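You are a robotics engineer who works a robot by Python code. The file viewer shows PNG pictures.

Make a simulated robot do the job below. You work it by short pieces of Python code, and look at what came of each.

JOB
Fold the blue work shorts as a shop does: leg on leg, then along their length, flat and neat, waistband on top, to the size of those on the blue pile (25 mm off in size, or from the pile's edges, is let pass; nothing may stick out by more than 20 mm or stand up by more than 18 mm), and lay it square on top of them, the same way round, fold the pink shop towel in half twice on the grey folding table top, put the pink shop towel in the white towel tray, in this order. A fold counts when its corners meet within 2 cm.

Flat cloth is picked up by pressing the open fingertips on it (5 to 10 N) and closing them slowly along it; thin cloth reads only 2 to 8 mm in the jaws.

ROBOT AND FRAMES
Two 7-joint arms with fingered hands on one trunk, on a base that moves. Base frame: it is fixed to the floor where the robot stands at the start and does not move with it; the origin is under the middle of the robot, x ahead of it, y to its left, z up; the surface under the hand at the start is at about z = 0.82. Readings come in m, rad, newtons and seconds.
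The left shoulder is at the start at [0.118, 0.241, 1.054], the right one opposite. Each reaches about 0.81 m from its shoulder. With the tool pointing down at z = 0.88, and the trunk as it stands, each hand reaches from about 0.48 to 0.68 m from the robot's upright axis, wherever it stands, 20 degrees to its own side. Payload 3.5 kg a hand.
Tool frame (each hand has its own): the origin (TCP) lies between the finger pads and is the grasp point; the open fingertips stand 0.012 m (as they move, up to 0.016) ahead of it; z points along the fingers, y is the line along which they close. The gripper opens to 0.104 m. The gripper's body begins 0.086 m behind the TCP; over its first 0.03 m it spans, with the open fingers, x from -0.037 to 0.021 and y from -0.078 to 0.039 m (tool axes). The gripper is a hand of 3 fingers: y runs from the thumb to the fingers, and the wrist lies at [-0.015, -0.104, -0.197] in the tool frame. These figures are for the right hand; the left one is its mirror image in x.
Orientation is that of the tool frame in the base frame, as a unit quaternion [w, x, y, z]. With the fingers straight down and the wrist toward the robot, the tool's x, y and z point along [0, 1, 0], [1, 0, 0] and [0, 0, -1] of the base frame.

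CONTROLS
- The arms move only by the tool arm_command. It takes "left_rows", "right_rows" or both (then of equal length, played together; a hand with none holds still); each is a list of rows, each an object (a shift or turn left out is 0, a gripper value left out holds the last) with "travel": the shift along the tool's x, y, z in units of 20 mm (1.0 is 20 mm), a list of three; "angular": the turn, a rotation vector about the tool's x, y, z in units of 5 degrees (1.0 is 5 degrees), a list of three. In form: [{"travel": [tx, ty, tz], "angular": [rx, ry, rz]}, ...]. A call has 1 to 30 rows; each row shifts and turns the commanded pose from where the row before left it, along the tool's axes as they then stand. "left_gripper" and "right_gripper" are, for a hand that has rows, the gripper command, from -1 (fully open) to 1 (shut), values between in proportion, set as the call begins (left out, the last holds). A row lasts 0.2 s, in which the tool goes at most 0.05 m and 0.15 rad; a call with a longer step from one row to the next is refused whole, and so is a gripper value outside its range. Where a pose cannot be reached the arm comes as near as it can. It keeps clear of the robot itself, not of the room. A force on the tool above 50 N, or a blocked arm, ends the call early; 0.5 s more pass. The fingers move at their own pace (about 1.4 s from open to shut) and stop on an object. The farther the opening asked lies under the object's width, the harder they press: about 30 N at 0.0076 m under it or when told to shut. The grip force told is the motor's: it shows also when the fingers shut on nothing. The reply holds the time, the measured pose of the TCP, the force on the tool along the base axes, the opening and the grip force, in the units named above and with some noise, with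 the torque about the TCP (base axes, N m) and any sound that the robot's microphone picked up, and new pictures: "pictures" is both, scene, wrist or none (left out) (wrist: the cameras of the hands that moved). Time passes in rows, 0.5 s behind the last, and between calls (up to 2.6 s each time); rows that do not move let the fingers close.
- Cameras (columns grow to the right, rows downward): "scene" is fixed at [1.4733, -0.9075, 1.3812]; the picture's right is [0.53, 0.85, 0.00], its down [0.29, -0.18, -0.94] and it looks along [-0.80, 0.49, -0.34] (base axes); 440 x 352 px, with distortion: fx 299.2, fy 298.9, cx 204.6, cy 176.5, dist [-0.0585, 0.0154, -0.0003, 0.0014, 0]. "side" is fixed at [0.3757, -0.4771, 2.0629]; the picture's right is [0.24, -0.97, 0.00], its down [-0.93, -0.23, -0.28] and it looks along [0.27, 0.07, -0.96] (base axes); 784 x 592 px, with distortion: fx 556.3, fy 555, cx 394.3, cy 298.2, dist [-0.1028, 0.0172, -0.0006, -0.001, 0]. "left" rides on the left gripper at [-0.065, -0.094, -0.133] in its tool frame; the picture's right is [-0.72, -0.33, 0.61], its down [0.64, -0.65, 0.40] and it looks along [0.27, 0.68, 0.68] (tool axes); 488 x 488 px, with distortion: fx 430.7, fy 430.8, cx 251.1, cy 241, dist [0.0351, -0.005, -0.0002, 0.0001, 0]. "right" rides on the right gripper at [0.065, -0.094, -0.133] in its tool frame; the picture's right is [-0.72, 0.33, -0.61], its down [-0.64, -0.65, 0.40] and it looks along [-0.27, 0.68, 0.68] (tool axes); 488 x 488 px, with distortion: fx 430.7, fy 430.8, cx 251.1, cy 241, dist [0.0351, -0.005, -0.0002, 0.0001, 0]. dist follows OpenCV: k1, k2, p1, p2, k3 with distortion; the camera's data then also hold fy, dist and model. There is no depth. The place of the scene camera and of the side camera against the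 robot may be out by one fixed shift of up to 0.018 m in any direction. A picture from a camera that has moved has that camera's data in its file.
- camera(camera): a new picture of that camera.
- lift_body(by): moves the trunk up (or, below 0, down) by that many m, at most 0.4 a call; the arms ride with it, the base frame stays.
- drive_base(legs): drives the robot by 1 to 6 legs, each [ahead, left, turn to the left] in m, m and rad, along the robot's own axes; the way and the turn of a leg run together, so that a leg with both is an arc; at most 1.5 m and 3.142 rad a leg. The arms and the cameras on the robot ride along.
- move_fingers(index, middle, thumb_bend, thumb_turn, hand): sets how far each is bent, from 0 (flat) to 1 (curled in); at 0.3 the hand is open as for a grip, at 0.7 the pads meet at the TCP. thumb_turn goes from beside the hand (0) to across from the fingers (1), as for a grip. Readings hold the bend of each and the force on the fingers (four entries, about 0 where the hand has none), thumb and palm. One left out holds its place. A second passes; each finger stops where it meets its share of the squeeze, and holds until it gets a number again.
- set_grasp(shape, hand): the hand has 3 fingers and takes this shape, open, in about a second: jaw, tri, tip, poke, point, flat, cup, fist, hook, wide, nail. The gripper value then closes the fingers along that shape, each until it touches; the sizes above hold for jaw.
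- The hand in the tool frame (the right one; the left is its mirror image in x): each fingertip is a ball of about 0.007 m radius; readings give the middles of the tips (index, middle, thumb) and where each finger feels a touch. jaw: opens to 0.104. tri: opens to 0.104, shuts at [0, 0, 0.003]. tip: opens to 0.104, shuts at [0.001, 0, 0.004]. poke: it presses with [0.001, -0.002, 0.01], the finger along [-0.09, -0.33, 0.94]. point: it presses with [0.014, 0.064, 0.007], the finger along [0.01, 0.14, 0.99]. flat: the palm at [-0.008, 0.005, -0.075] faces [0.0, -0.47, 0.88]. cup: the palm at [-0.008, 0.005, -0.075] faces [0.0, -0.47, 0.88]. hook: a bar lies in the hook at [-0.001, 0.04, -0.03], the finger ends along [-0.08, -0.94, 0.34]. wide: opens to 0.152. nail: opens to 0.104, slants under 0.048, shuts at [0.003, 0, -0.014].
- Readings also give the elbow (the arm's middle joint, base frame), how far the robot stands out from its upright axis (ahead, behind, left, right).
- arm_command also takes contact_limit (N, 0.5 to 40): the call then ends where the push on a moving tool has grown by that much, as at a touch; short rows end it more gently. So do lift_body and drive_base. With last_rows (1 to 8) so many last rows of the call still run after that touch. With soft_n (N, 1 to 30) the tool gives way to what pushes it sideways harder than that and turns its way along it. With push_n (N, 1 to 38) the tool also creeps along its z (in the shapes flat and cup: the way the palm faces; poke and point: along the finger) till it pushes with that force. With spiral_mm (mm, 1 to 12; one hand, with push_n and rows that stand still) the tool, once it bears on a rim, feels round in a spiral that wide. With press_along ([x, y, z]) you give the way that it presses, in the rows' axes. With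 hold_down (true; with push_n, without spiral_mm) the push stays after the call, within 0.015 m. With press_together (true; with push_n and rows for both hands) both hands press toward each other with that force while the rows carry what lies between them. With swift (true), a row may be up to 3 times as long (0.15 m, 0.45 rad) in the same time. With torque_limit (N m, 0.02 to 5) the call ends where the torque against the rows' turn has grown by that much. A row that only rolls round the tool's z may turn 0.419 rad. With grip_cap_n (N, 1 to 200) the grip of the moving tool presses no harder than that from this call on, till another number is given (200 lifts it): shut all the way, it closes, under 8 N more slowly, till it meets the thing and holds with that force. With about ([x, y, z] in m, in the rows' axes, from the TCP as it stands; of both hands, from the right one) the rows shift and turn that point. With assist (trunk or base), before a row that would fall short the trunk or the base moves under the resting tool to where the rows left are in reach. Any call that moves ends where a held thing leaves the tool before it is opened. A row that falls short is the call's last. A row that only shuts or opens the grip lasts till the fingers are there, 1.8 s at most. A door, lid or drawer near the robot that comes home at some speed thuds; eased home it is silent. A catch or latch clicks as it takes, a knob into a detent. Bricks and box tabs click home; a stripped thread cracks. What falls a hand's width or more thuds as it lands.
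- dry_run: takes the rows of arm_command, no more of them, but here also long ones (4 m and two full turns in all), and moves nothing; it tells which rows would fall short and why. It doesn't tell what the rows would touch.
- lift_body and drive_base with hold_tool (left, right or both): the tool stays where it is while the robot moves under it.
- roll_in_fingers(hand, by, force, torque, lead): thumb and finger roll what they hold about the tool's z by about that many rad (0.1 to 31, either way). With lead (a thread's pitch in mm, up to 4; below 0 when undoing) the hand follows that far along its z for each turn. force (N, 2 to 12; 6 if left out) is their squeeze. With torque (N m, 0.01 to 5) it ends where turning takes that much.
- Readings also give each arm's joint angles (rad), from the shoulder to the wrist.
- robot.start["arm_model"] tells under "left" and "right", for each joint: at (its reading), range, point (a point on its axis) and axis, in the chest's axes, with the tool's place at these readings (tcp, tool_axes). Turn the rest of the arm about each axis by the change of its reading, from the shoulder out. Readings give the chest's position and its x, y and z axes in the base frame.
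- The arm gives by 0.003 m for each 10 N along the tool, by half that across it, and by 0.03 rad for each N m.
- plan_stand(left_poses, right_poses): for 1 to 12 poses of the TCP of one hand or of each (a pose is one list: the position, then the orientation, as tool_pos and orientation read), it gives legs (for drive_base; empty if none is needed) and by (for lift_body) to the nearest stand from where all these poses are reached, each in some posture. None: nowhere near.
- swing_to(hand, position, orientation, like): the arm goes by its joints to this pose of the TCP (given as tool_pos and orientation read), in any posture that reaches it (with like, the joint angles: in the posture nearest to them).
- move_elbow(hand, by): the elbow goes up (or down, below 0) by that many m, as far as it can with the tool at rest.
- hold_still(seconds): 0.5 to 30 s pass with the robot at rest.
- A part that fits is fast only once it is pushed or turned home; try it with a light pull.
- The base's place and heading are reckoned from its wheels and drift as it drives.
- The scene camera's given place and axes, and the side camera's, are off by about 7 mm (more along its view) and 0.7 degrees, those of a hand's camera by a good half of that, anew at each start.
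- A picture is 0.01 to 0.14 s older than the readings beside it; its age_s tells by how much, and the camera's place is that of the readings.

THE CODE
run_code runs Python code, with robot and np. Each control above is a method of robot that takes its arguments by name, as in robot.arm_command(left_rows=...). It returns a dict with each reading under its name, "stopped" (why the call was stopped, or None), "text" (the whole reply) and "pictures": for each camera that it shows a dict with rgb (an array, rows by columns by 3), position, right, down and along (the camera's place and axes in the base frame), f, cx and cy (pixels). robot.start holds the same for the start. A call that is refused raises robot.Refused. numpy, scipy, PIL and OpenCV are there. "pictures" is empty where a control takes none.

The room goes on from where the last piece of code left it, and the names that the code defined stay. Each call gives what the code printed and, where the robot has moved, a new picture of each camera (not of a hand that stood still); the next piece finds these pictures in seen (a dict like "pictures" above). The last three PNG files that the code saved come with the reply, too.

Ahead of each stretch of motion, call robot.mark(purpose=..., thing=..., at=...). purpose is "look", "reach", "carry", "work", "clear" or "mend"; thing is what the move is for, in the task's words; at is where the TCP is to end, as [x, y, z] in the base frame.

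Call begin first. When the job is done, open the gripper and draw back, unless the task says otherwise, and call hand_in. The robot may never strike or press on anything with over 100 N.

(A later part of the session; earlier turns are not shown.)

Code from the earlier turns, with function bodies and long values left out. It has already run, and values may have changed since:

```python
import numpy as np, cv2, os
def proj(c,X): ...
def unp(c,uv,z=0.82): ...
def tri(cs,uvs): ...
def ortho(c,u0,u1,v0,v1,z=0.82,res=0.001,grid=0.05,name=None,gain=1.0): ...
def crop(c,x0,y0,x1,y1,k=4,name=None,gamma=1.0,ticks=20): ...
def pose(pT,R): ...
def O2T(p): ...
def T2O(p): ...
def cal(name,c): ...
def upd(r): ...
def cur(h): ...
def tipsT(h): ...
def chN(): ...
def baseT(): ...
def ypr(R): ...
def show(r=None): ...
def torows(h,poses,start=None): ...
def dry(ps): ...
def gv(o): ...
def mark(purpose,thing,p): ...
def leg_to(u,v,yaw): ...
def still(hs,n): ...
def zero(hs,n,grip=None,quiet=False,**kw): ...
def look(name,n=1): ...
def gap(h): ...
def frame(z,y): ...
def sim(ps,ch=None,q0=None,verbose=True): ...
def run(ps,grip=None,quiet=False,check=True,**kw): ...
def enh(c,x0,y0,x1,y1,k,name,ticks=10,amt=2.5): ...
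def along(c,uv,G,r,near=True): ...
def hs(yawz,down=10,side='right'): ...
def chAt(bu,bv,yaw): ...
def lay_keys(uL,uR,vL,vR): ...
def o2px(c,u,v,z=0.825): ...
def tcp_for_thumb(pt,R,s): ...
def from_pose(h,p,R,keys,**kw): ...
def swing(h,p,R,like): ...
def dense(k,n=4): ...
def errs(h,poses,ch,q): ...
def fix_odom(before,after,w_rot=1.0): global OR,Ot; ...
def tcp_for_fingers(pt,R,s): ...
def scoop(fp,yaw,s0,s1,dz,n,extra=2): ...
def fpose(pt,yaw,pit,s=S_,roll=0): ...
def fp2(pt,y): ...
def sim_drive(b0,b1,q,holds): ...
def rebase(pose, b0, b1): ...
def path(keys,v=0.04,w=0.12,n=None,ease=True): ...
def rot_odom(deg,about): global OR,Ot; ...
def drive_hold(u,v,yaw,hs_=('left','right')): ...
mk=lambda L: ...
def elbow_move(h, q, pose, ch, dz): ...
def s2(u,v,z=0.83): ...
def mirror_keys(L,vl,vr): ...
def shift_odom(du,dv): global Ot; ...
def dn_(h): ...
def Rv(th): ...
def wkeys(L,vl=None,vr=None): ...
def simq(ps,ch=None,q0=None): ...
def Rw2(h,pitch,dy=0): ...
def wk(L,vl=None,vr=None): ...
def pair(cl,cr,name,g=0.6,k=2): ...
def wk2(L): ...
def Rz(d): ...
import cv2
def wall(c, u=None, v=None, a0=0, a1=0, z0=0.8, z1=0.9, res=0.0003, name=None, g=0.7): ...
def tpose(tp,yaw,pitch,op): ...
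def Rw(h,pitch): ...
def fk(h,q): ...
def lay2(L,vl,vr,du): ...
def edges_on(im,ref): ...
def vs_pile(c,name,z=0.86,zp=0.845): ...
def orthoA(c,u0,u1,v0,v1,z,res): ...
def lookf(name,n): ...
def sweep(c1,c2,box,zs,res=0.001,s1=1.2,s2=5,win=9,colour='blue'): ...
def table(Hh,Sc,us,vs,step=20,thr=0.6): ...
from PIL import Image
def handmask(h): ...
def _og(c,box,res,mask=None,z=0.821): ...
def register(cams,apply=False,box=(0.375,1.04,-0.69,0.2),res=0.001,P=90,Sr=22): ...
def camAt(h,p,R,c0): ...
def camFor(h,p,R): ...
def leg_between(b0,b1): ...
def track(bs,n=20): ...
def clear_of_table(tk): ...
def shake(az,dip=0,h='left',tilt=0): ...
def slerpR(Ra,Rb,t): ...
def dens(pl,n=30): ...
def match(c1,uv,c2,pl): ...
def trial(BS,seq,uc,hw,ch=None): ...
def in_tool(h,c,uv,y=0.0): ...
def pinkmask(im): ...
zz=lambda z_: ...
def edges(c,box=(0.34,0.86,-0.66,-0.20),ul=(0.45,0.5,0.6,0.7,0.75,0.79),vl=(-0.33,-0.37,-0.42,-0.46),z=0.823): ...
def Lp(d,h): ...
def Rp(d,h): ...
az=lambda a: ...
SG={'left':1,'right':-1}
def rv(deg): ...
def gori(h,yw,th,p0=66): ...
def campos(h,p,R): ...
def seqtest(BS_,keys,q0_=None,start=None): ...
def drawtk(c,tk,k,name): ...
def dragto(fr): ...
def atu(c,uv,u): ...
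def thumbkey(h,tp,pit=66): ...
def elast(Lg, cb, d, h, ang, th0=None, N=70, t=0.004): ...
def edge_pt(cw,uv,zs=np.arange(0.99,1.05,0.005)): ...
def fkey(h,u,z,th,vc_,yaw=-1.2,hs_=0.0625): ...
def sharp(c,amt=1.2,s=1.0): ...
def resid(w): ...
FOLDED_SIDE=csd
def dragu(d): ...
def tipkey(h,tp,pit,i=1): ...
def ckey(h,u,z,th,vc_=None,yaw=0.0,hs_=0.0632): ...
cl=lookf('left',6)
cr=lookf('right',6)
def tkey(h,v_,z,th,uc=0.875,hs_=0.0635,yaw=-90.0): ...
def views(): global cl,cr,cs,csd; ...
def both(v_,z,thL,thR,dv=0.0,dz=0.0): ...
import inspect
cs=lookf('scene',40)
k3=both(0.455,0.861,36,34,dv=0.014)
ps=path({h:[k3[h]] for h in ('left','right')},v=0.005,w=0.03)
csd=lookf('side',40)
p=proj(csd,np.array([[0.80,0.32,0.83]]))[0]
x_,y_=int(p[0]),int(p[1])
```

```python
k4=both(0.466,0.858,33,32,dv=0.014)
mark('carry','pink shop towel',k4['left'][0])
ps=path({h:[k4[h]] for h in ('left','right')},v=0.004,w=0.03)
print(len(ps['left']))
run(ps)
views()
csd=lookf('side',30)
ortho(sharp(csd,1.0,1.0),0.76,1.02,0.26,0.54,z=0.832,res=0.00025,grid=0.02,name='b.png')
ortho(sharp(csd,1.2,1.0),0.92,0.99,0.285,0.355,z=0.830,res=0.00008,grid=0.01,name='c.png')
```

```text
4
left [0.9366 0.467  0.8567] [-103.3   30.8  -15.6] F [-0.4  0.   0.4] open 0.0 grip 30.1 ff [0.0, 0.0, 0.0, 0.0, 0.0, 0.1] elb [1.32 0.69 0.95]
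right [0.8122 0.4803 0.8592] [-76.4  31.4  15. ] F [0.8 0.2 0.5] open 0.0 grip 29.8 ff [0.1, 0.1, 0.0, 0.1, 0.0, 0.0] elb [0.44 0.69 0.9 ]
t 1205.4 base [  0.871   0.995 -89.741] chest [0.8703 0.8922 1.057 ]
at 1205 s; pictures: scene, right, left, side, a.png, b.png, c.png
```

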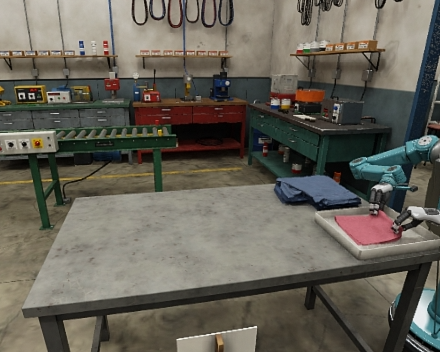

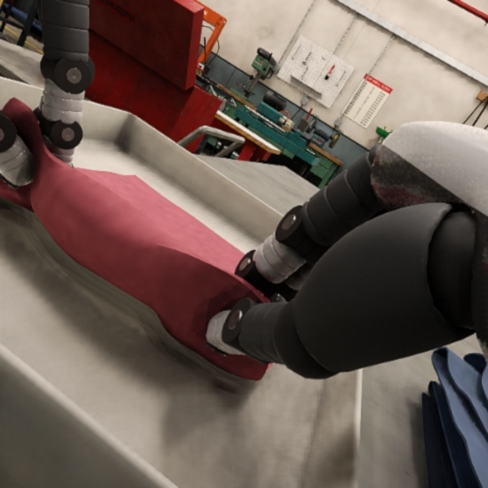

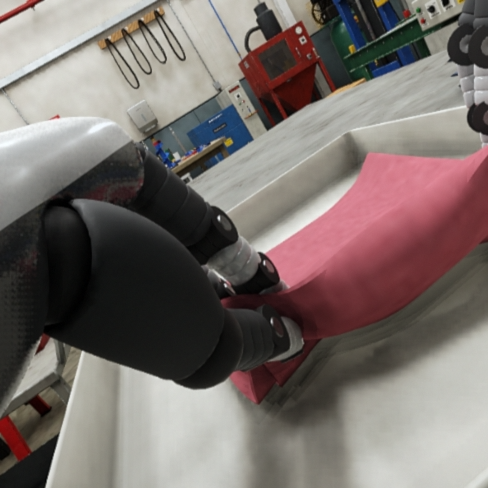

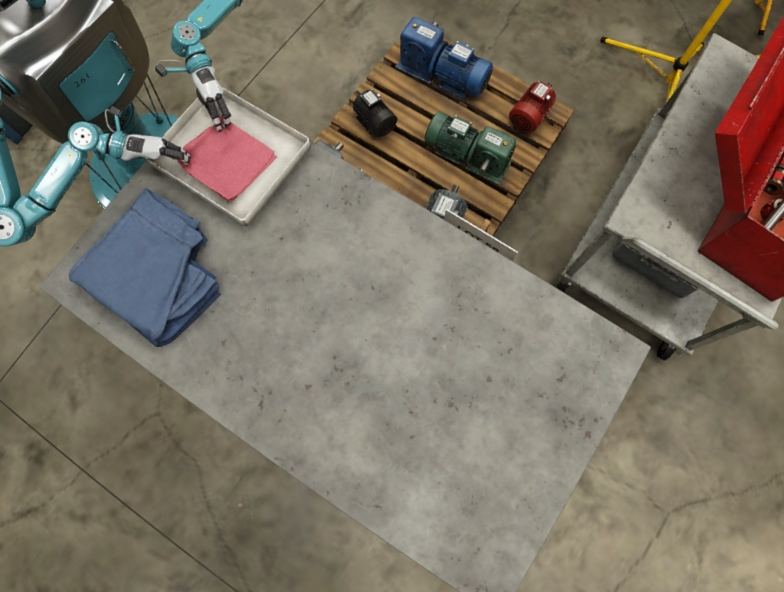

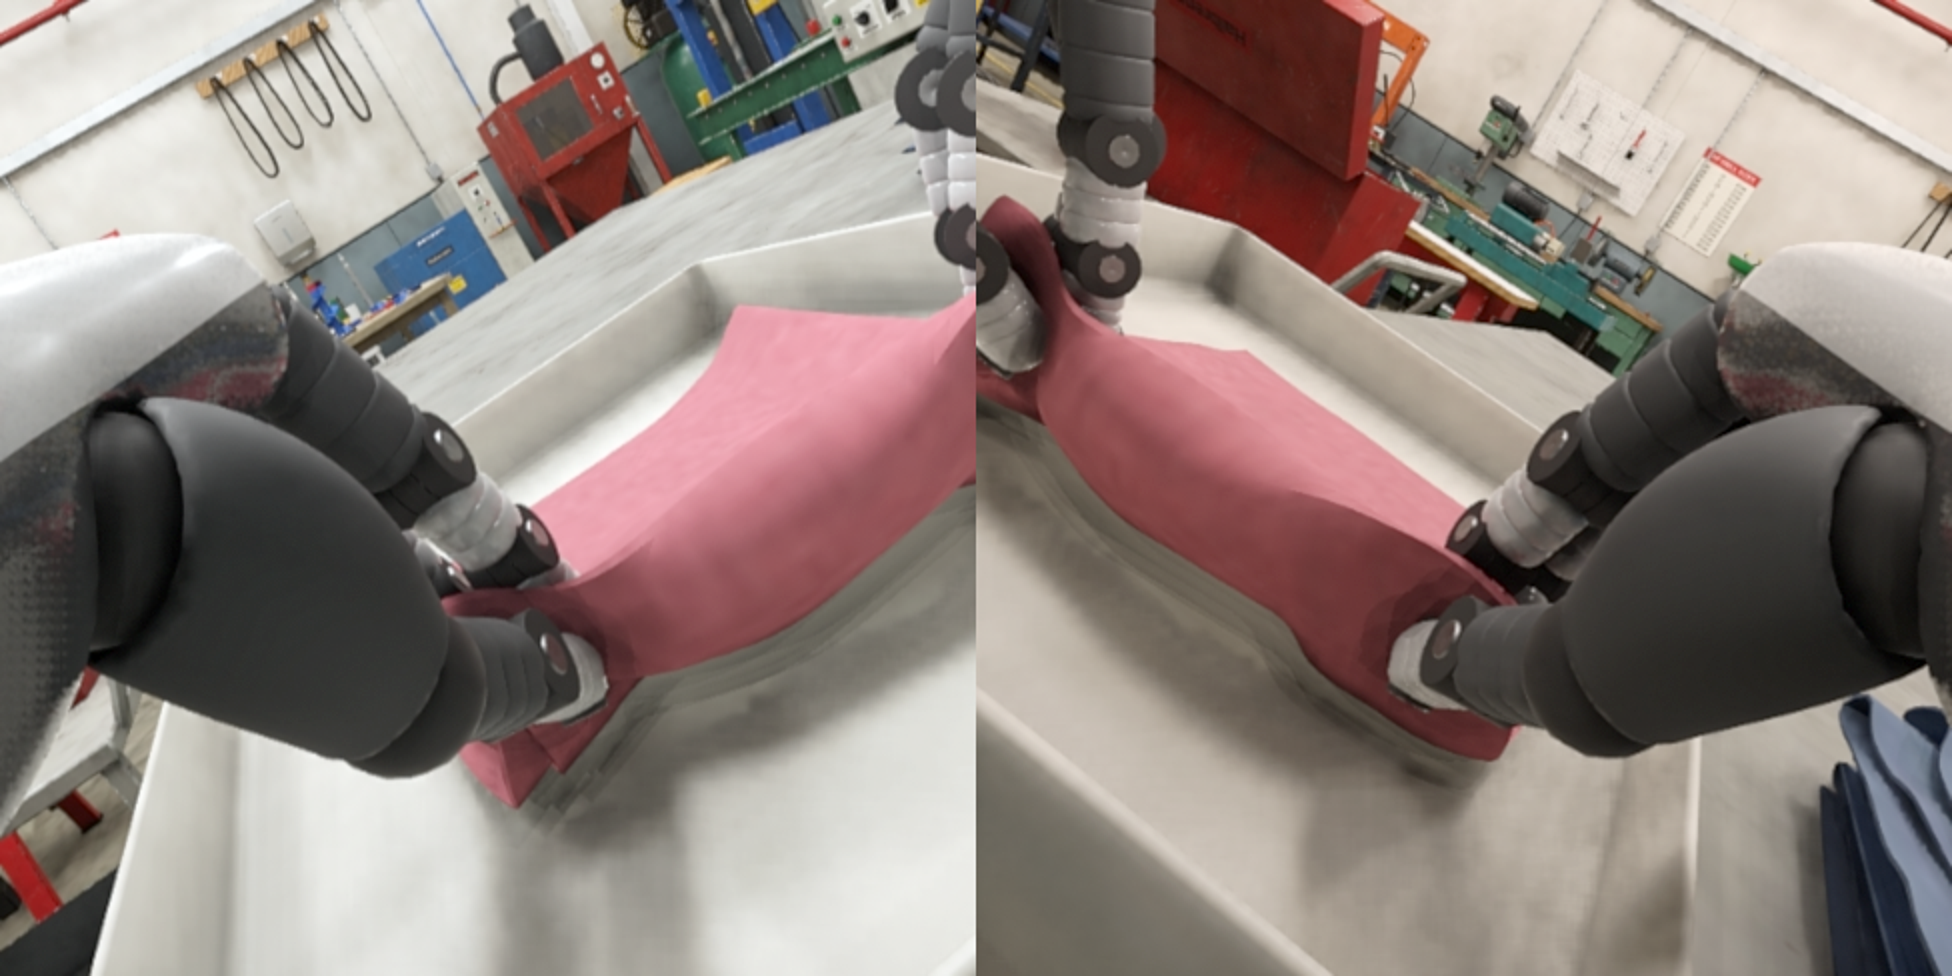

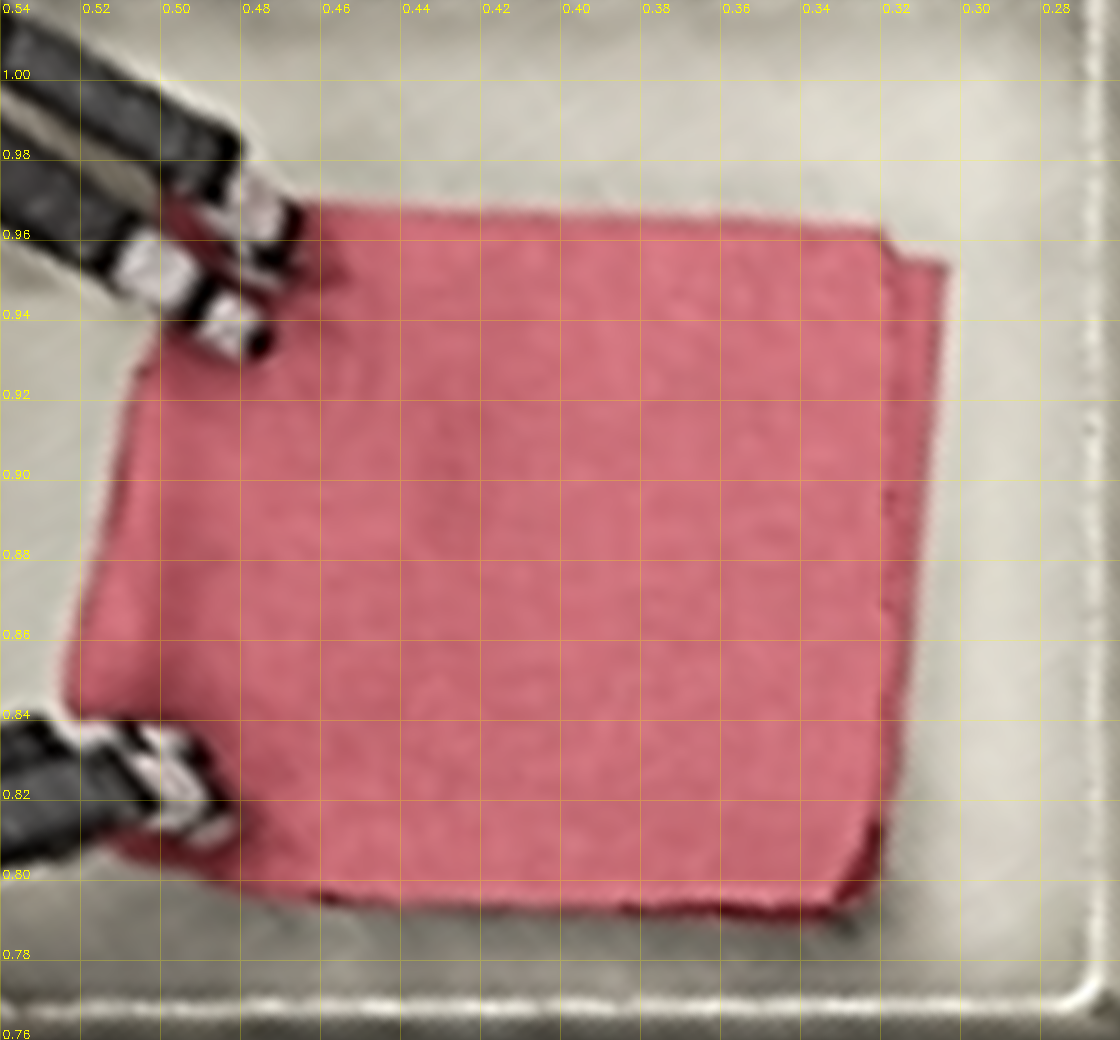

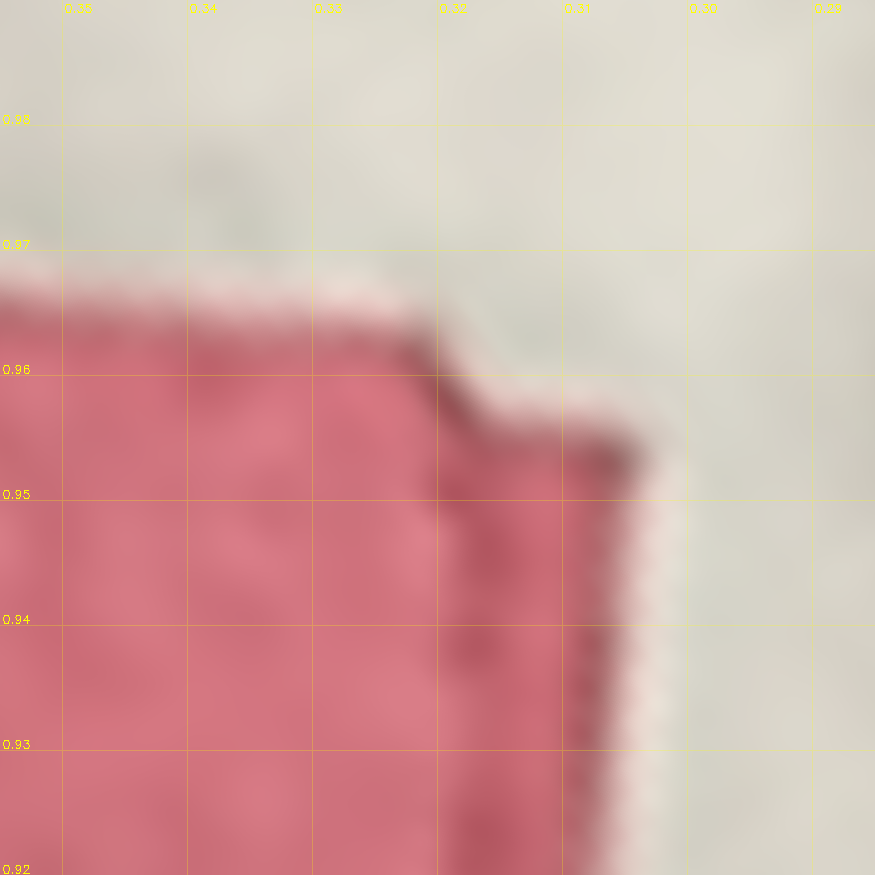

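```python
cs=lookf('scene',30)
p,R=cur('left')
# picture of the left hand re-projected into the tool's y-z plane
ys=np.arange(0.06,-0.16,-0.00025); zs_=np.arange(-0.2,0.04,0.00025)
YY,ZZ=np.meshgrid(ys,zs_)
P_=p+np.stack([np.zeros_like(YY),YY,ZZ],-1)@R.T
uv=proj(cs,P_.reshape(-1,3)).reshape(YY.shape+(2,)).astype(np.float32)
im=cv2.remap(np.clip(sharp(cs,1.0,1.0)['rgb'],0,255).astype(np.float32),uv[...,0],uv[...,1],cv2.INTER_CUBIC)
im=(np.clip(im/255,0,1)**0.7*255).astype(np.uint8).copy()
for y_ in np.arange(-0.16,0.061,0.02):
    xx=int((0.06-y_)/0.00025); im[::4,xx:xx+1]=(255,255,0); cv2.putText(im,'%.2f'%y_,(xx+2,12),0,0.4,(255,255,0),1)
for z_ in np.arange(-0.2,0.041,0.02):
    yy=int((z_+0.2)/0.00025); im[yy:yy+1,::4]=(255,255,0); cv2.putText(im,'%.2f'%z_,(2,yy-2),0,0.4,(255,255,0),1)
Image.fromarray(im).save('a.png')
print('view dir in tool', (R.T@(p-cs['position'])/np.linalg.norm(p-cs['position'])).round(2))
for h in ('left','right'):
    p,R=cur(h)
    rim=np.array([[u_,0.566,0.858] for u_ in np.arange(0.77,1.03,0.01)])
    q=(rim-p)@R; i=np.argmin(abs(q[:,0])); print(h,'rim in tool frame',q[i].round(3))
crop(cs,360,190,440,250,k=14,name='b.png',gamma=0.7)
```

```text
view dir in tool [-0.69 -0.66  0.3 ]
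left rim in tool frame [ 0.004 -0.091 -0.059]
right rim in tool frame [ 0.001 -0.078 -0.048]
at 1205 s; pictures: a.png, b.png
```

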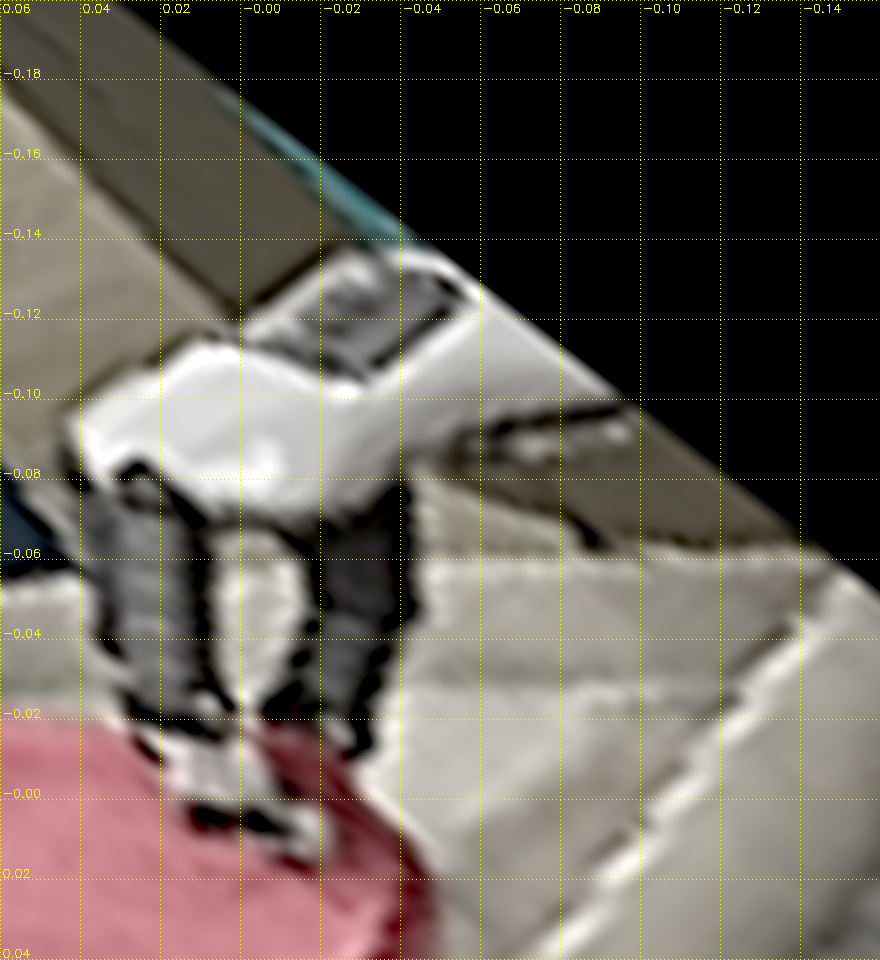

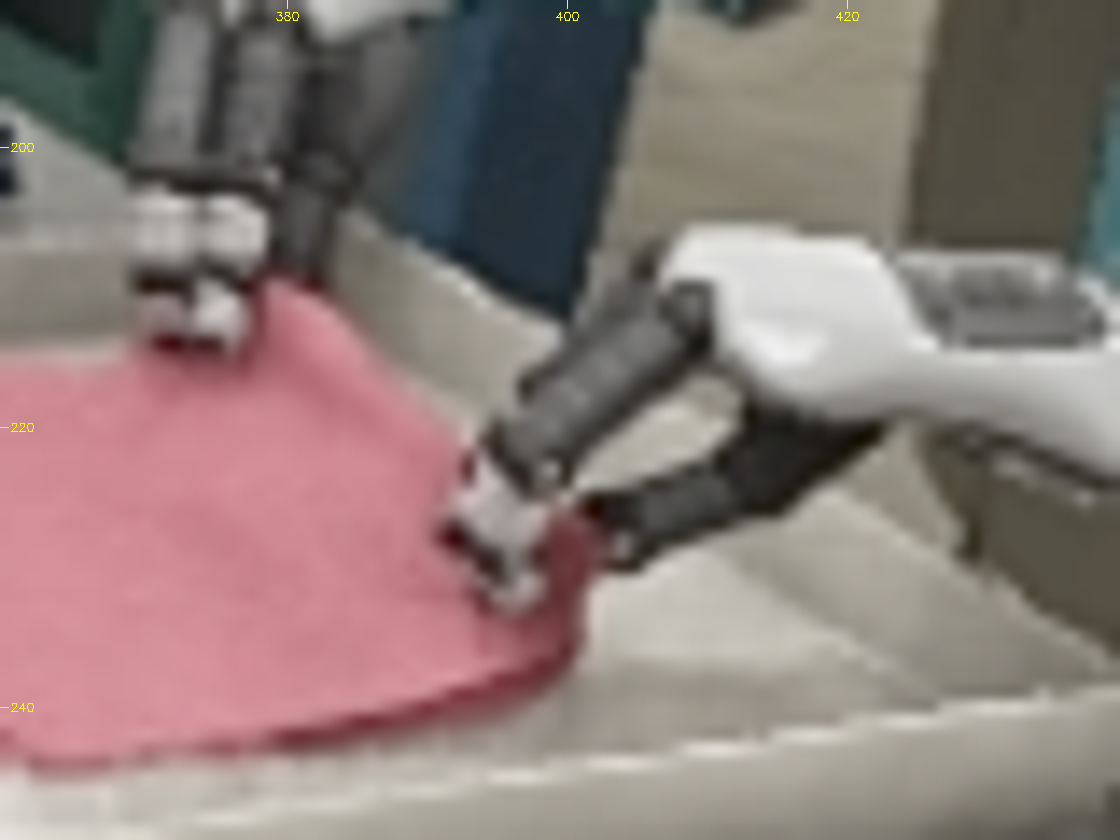

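```python
k5=both(0.478,0.846,32,32,dv=0.014,dz=0.0)
mark('carry','pink shop towel',k5['left'][0])
ps=path({h:[k5[h]] for h in ('left','right')},v=0.004,w=0.03)
print(len(ps['left']))
run(ps,contact_limit=5)
views()
csd=lookf('side',30)
ortho(sharp(csd,1.0,1.0),0.76,1.02,0.27,0.55,z=0.832,res=0.00025,grid=0.02,name='b.png')
ortho(sharp(csd,1.2,1.0),0.92,0.99,0.285,0.355,z=0.830,res=0.00008,grid=0.01,name='c.png')
```

```text
6
left [0.9387 0.4773 0.8483] [-103.4   31.3  -15.5] F [ 0.4 -0.4  0.4] open 0.0 grip 30.7 ff [0.0, 0.0, 0.0, 0.0, 0.0, 0.0] elb [1.32 0.69 0.94]
right [0.8111 0.491  0.8453] [-76.7  31.8  15.7] F [ 0.4 -0.1  0.3] open 0.0 grip 30.0 ff [0.0, 0.0, 0.0, 0.0, 0.0, 0.1] elb [0.43 0.71 0.9 ]
t 1207.1 base [  0.871   0.995 -89.741] chest [0.8697 0.8936 1.0583]
at 1207 s; pictures: scene, right, left, side, a.png, b.png, c.png
```

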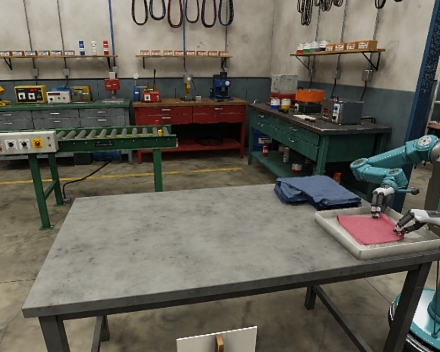

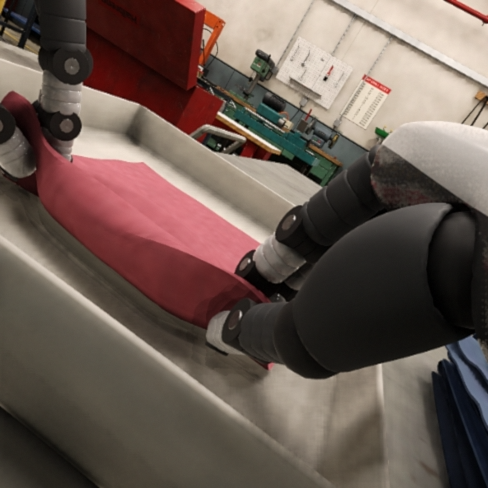

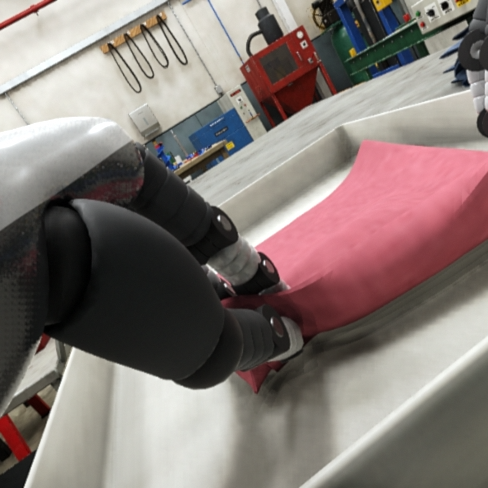

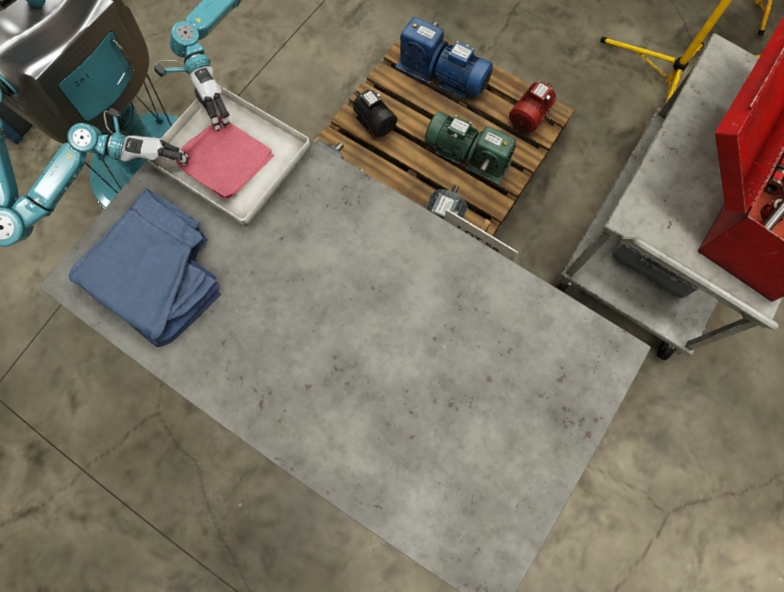

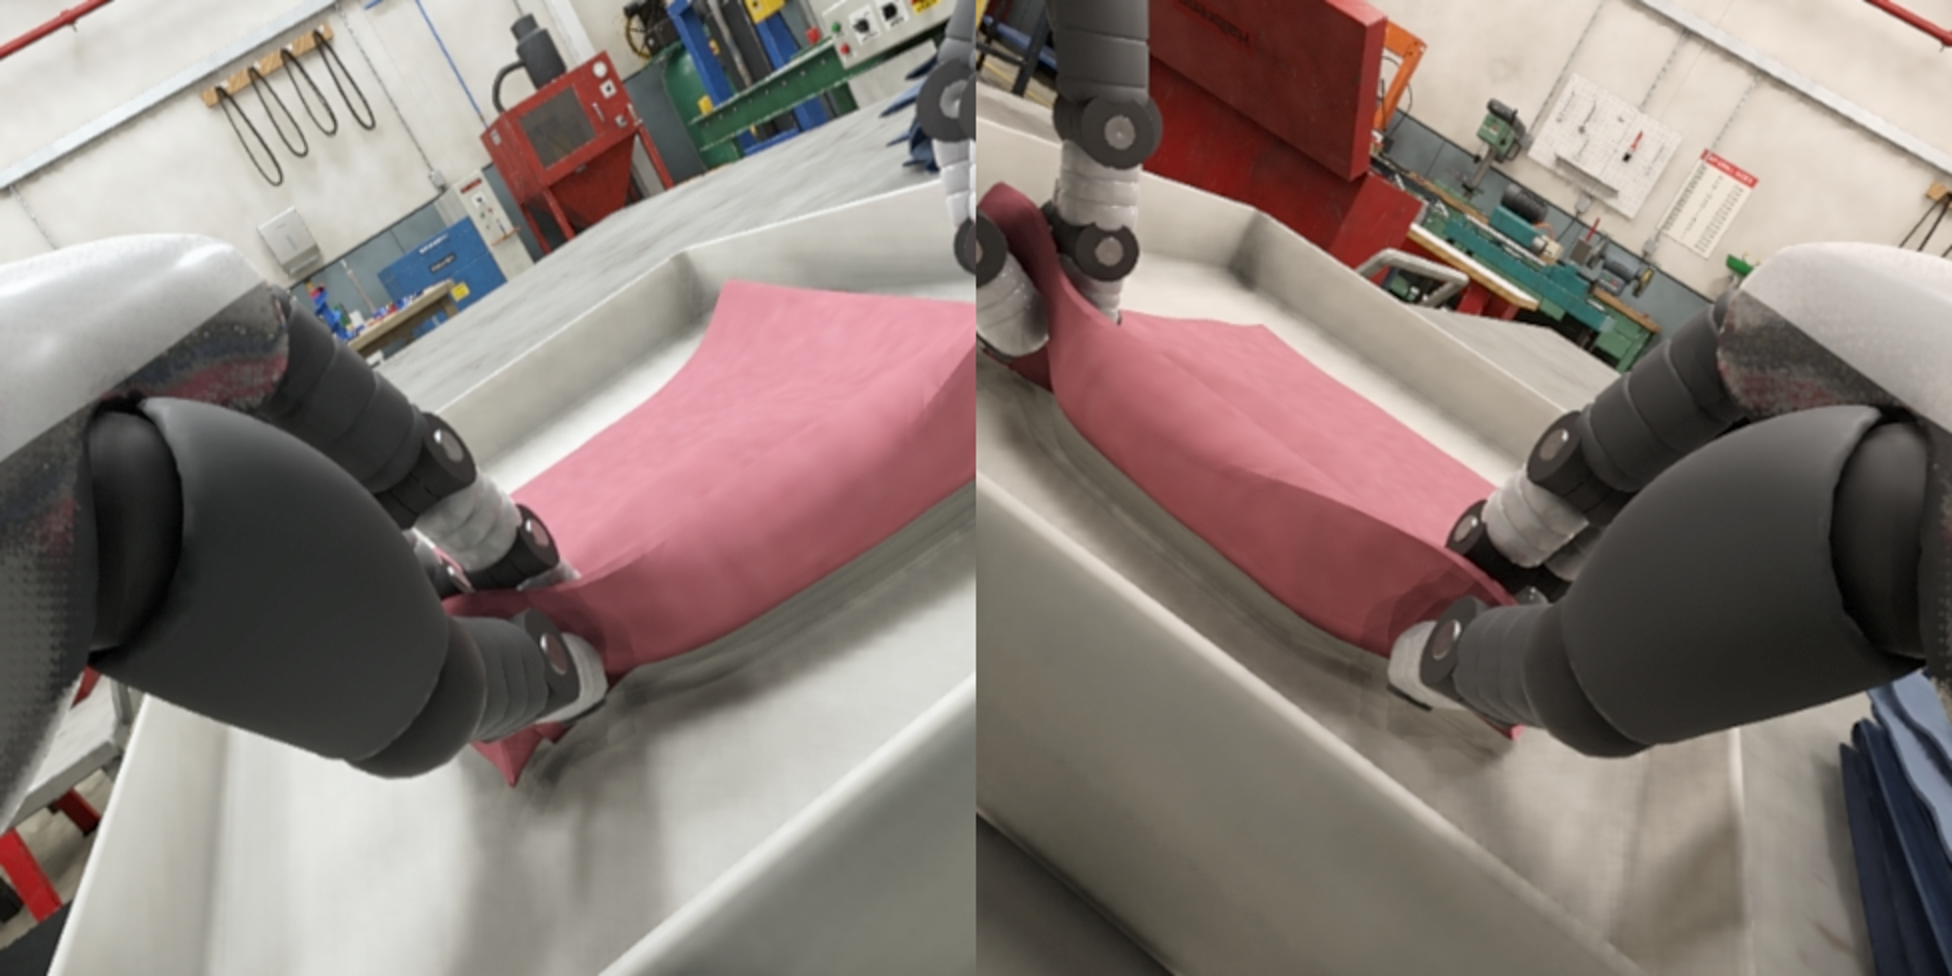

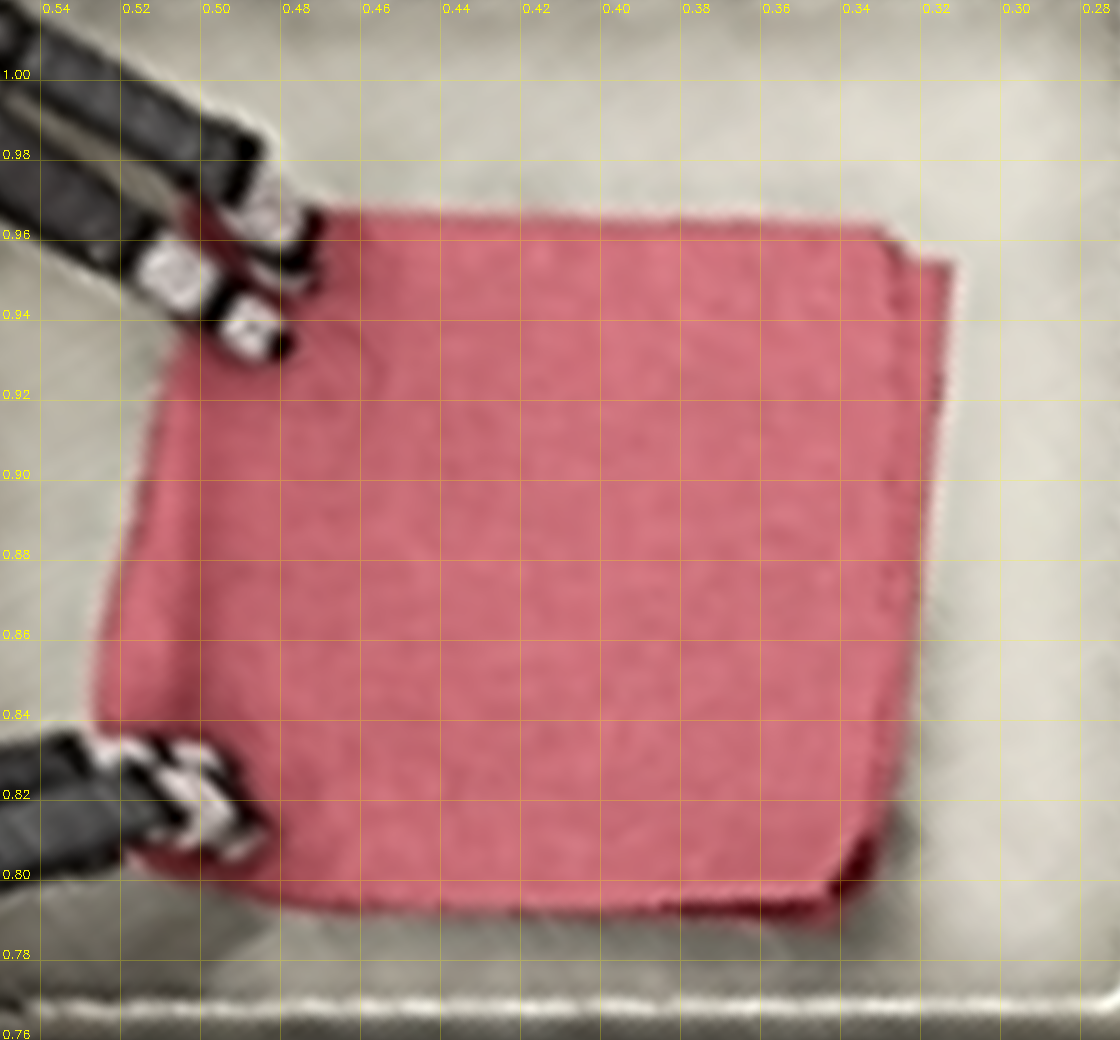

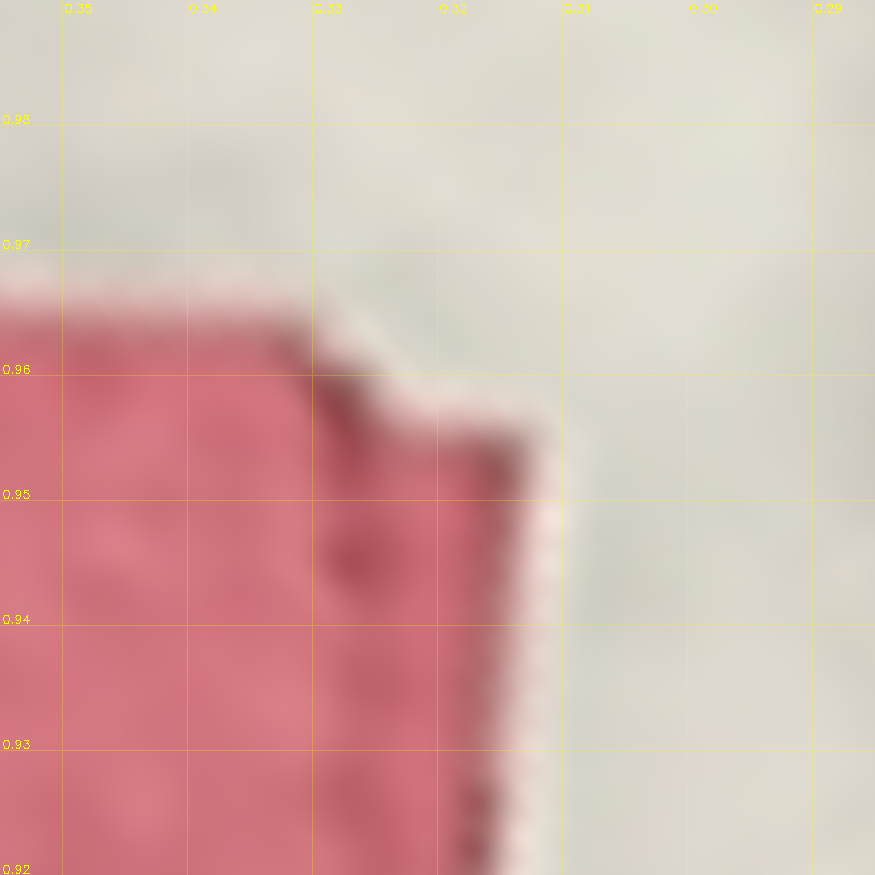

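```python
k6=tkey('left',0.465,0.845,29)
mark('carry','pink shop towel',k6[0])
ps=path({'left':[k6]},v=0.003,w=0.03)
print(len(ps['left']))
run(ps,contact_limit=5)
views()
csd=lookf('side',30)
ortho(sharp(csd,1.0,1.0),0.76,1.02,0.27,0.55,z=0.832,res=0.00025,grid=0.02,name='b.png')
ortho(sharp(csd,1.2,1.0),0.92,0.99,0.285,0.355,z=0.830,res=0.00008,grid=0.01,name='c.png')
```

```text
6
left [0.9382 0.4635 0.8437] [-104.    34.6  -14. ] F [-2.4  1.2  0.9] open 0.0 grip 30.2 ff [0.1, 0.1, 0.0, 0.0, 0.1, 0.1] elb [1.32 0.69 0.93]
right [0.8116 0.4909 0.8453] [-76.7  31.8  15.7] F [ 2.3 -1.3  0.6] open 0.0 grip 30.3 ff [0.0, 0.1, 0.1, 0.0, 0.0, 0.1] elb [0.43 0.71 0.89]
t 1208.6 base [  0.871   0.995 -89.741] chest [0.8697 0.8936 1.0583]
at 1209 s; pictures: scene, left, side, a.png, b.png, c.png
```

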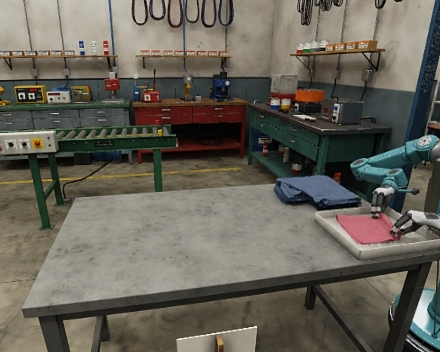

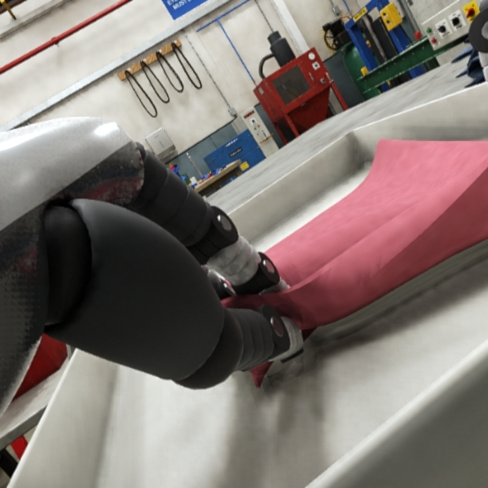

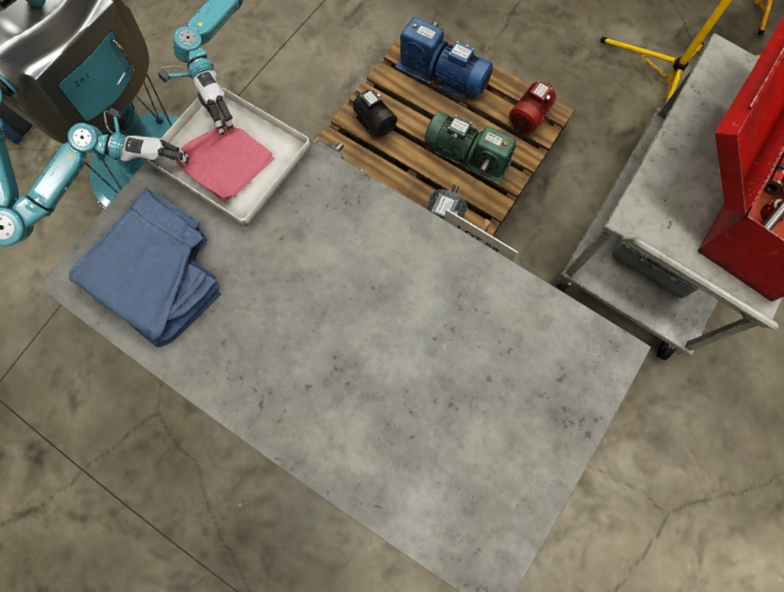

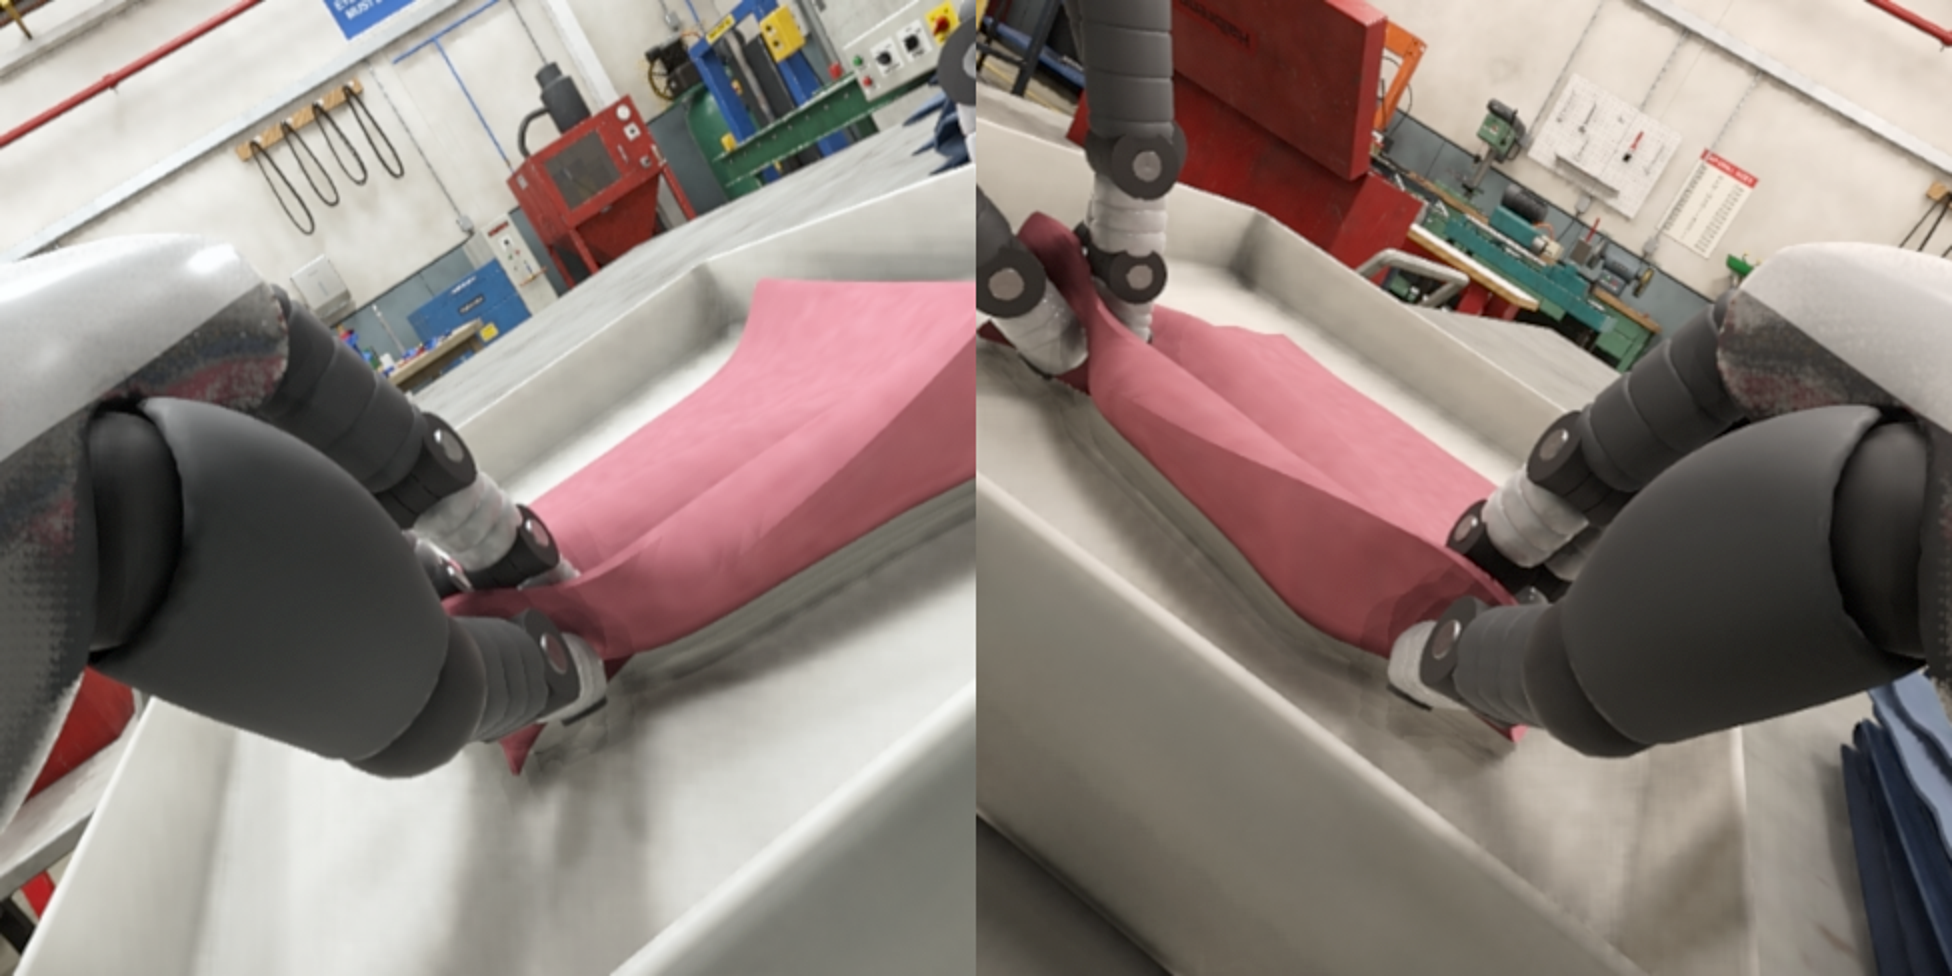

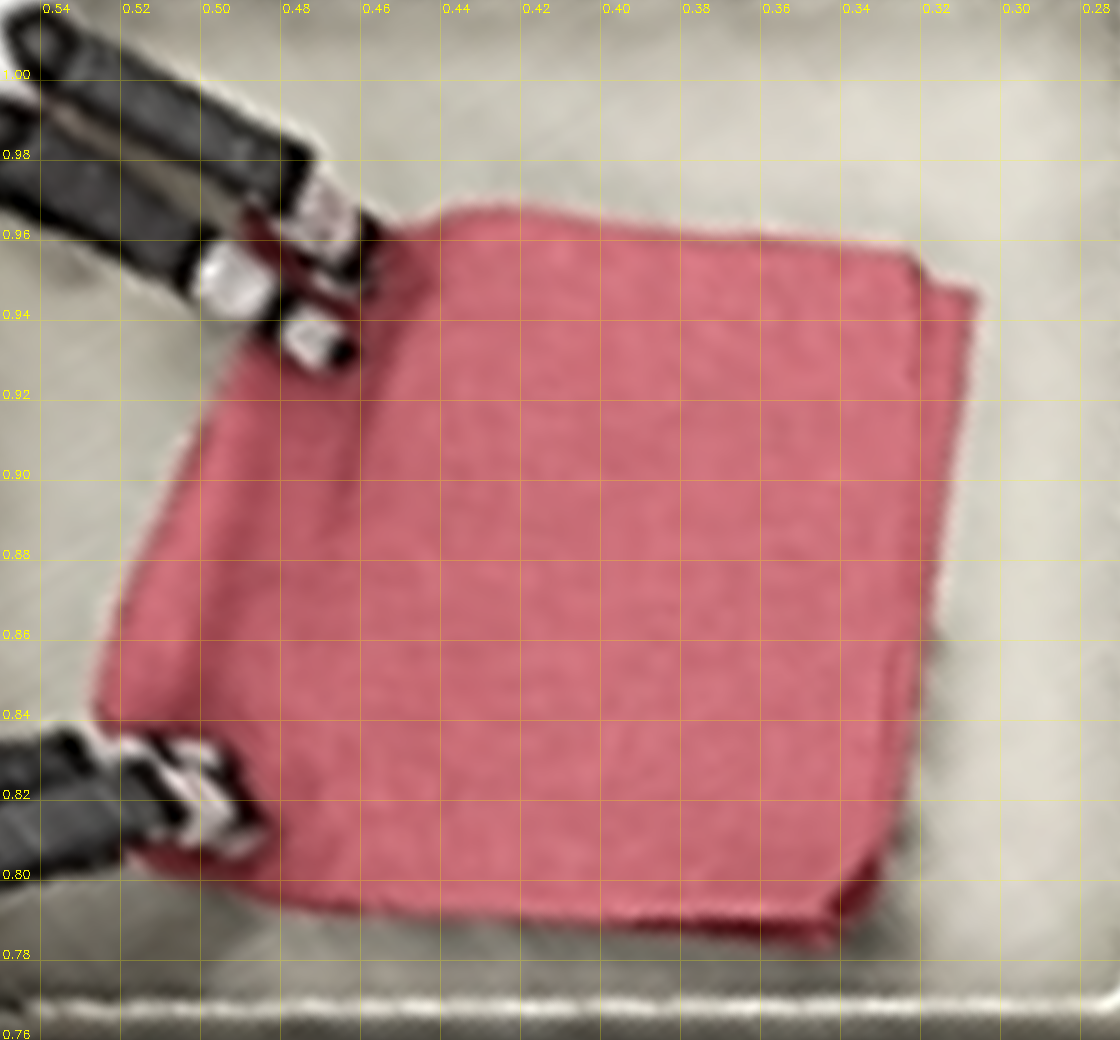

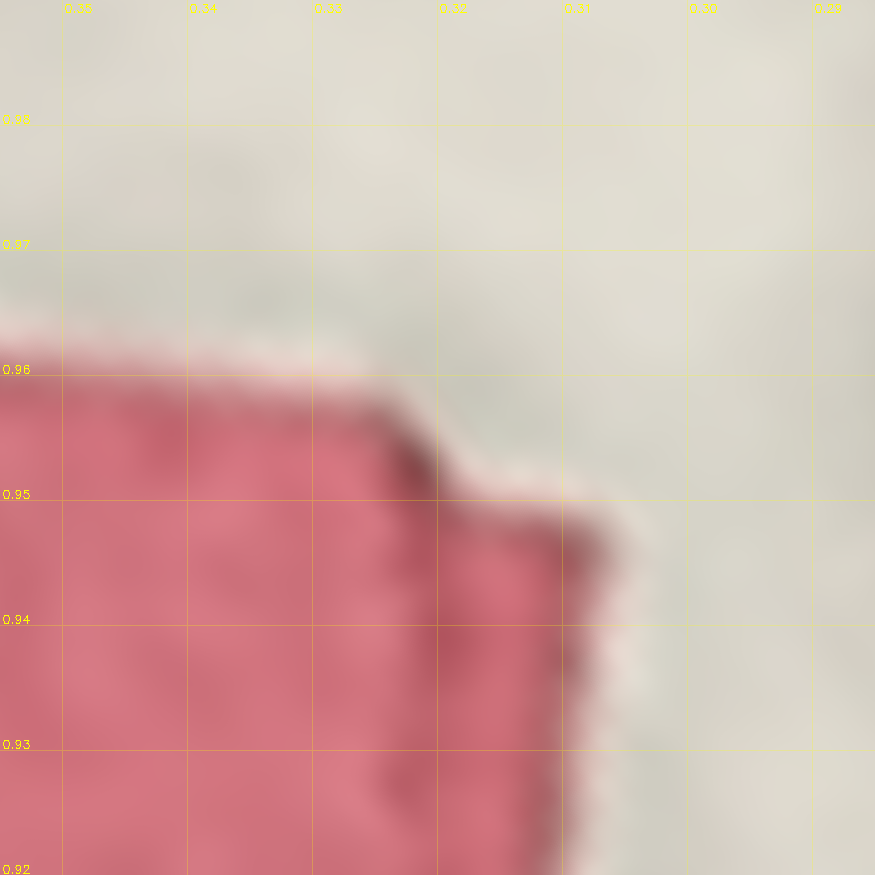

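```python
cs=lookf('scene',50)
crop(sharp(cs,1.0,1.0),345,205,420,255,k=20,name='a.png',gamma=0.8,ticks=10)
wall(sharp(cs,1.0,1.0),u=0.960,a0=0.28,a1=0.52,z0=0.81,z1=0.89,res=0.0002,name='b.png')
cr=lookf('right',10)
crop(cr,0,100,220,250,k=8,name='c.png',gamma=1.0)
```

```text
at 1209 s; pictures: a.png, b.png, c.png
```

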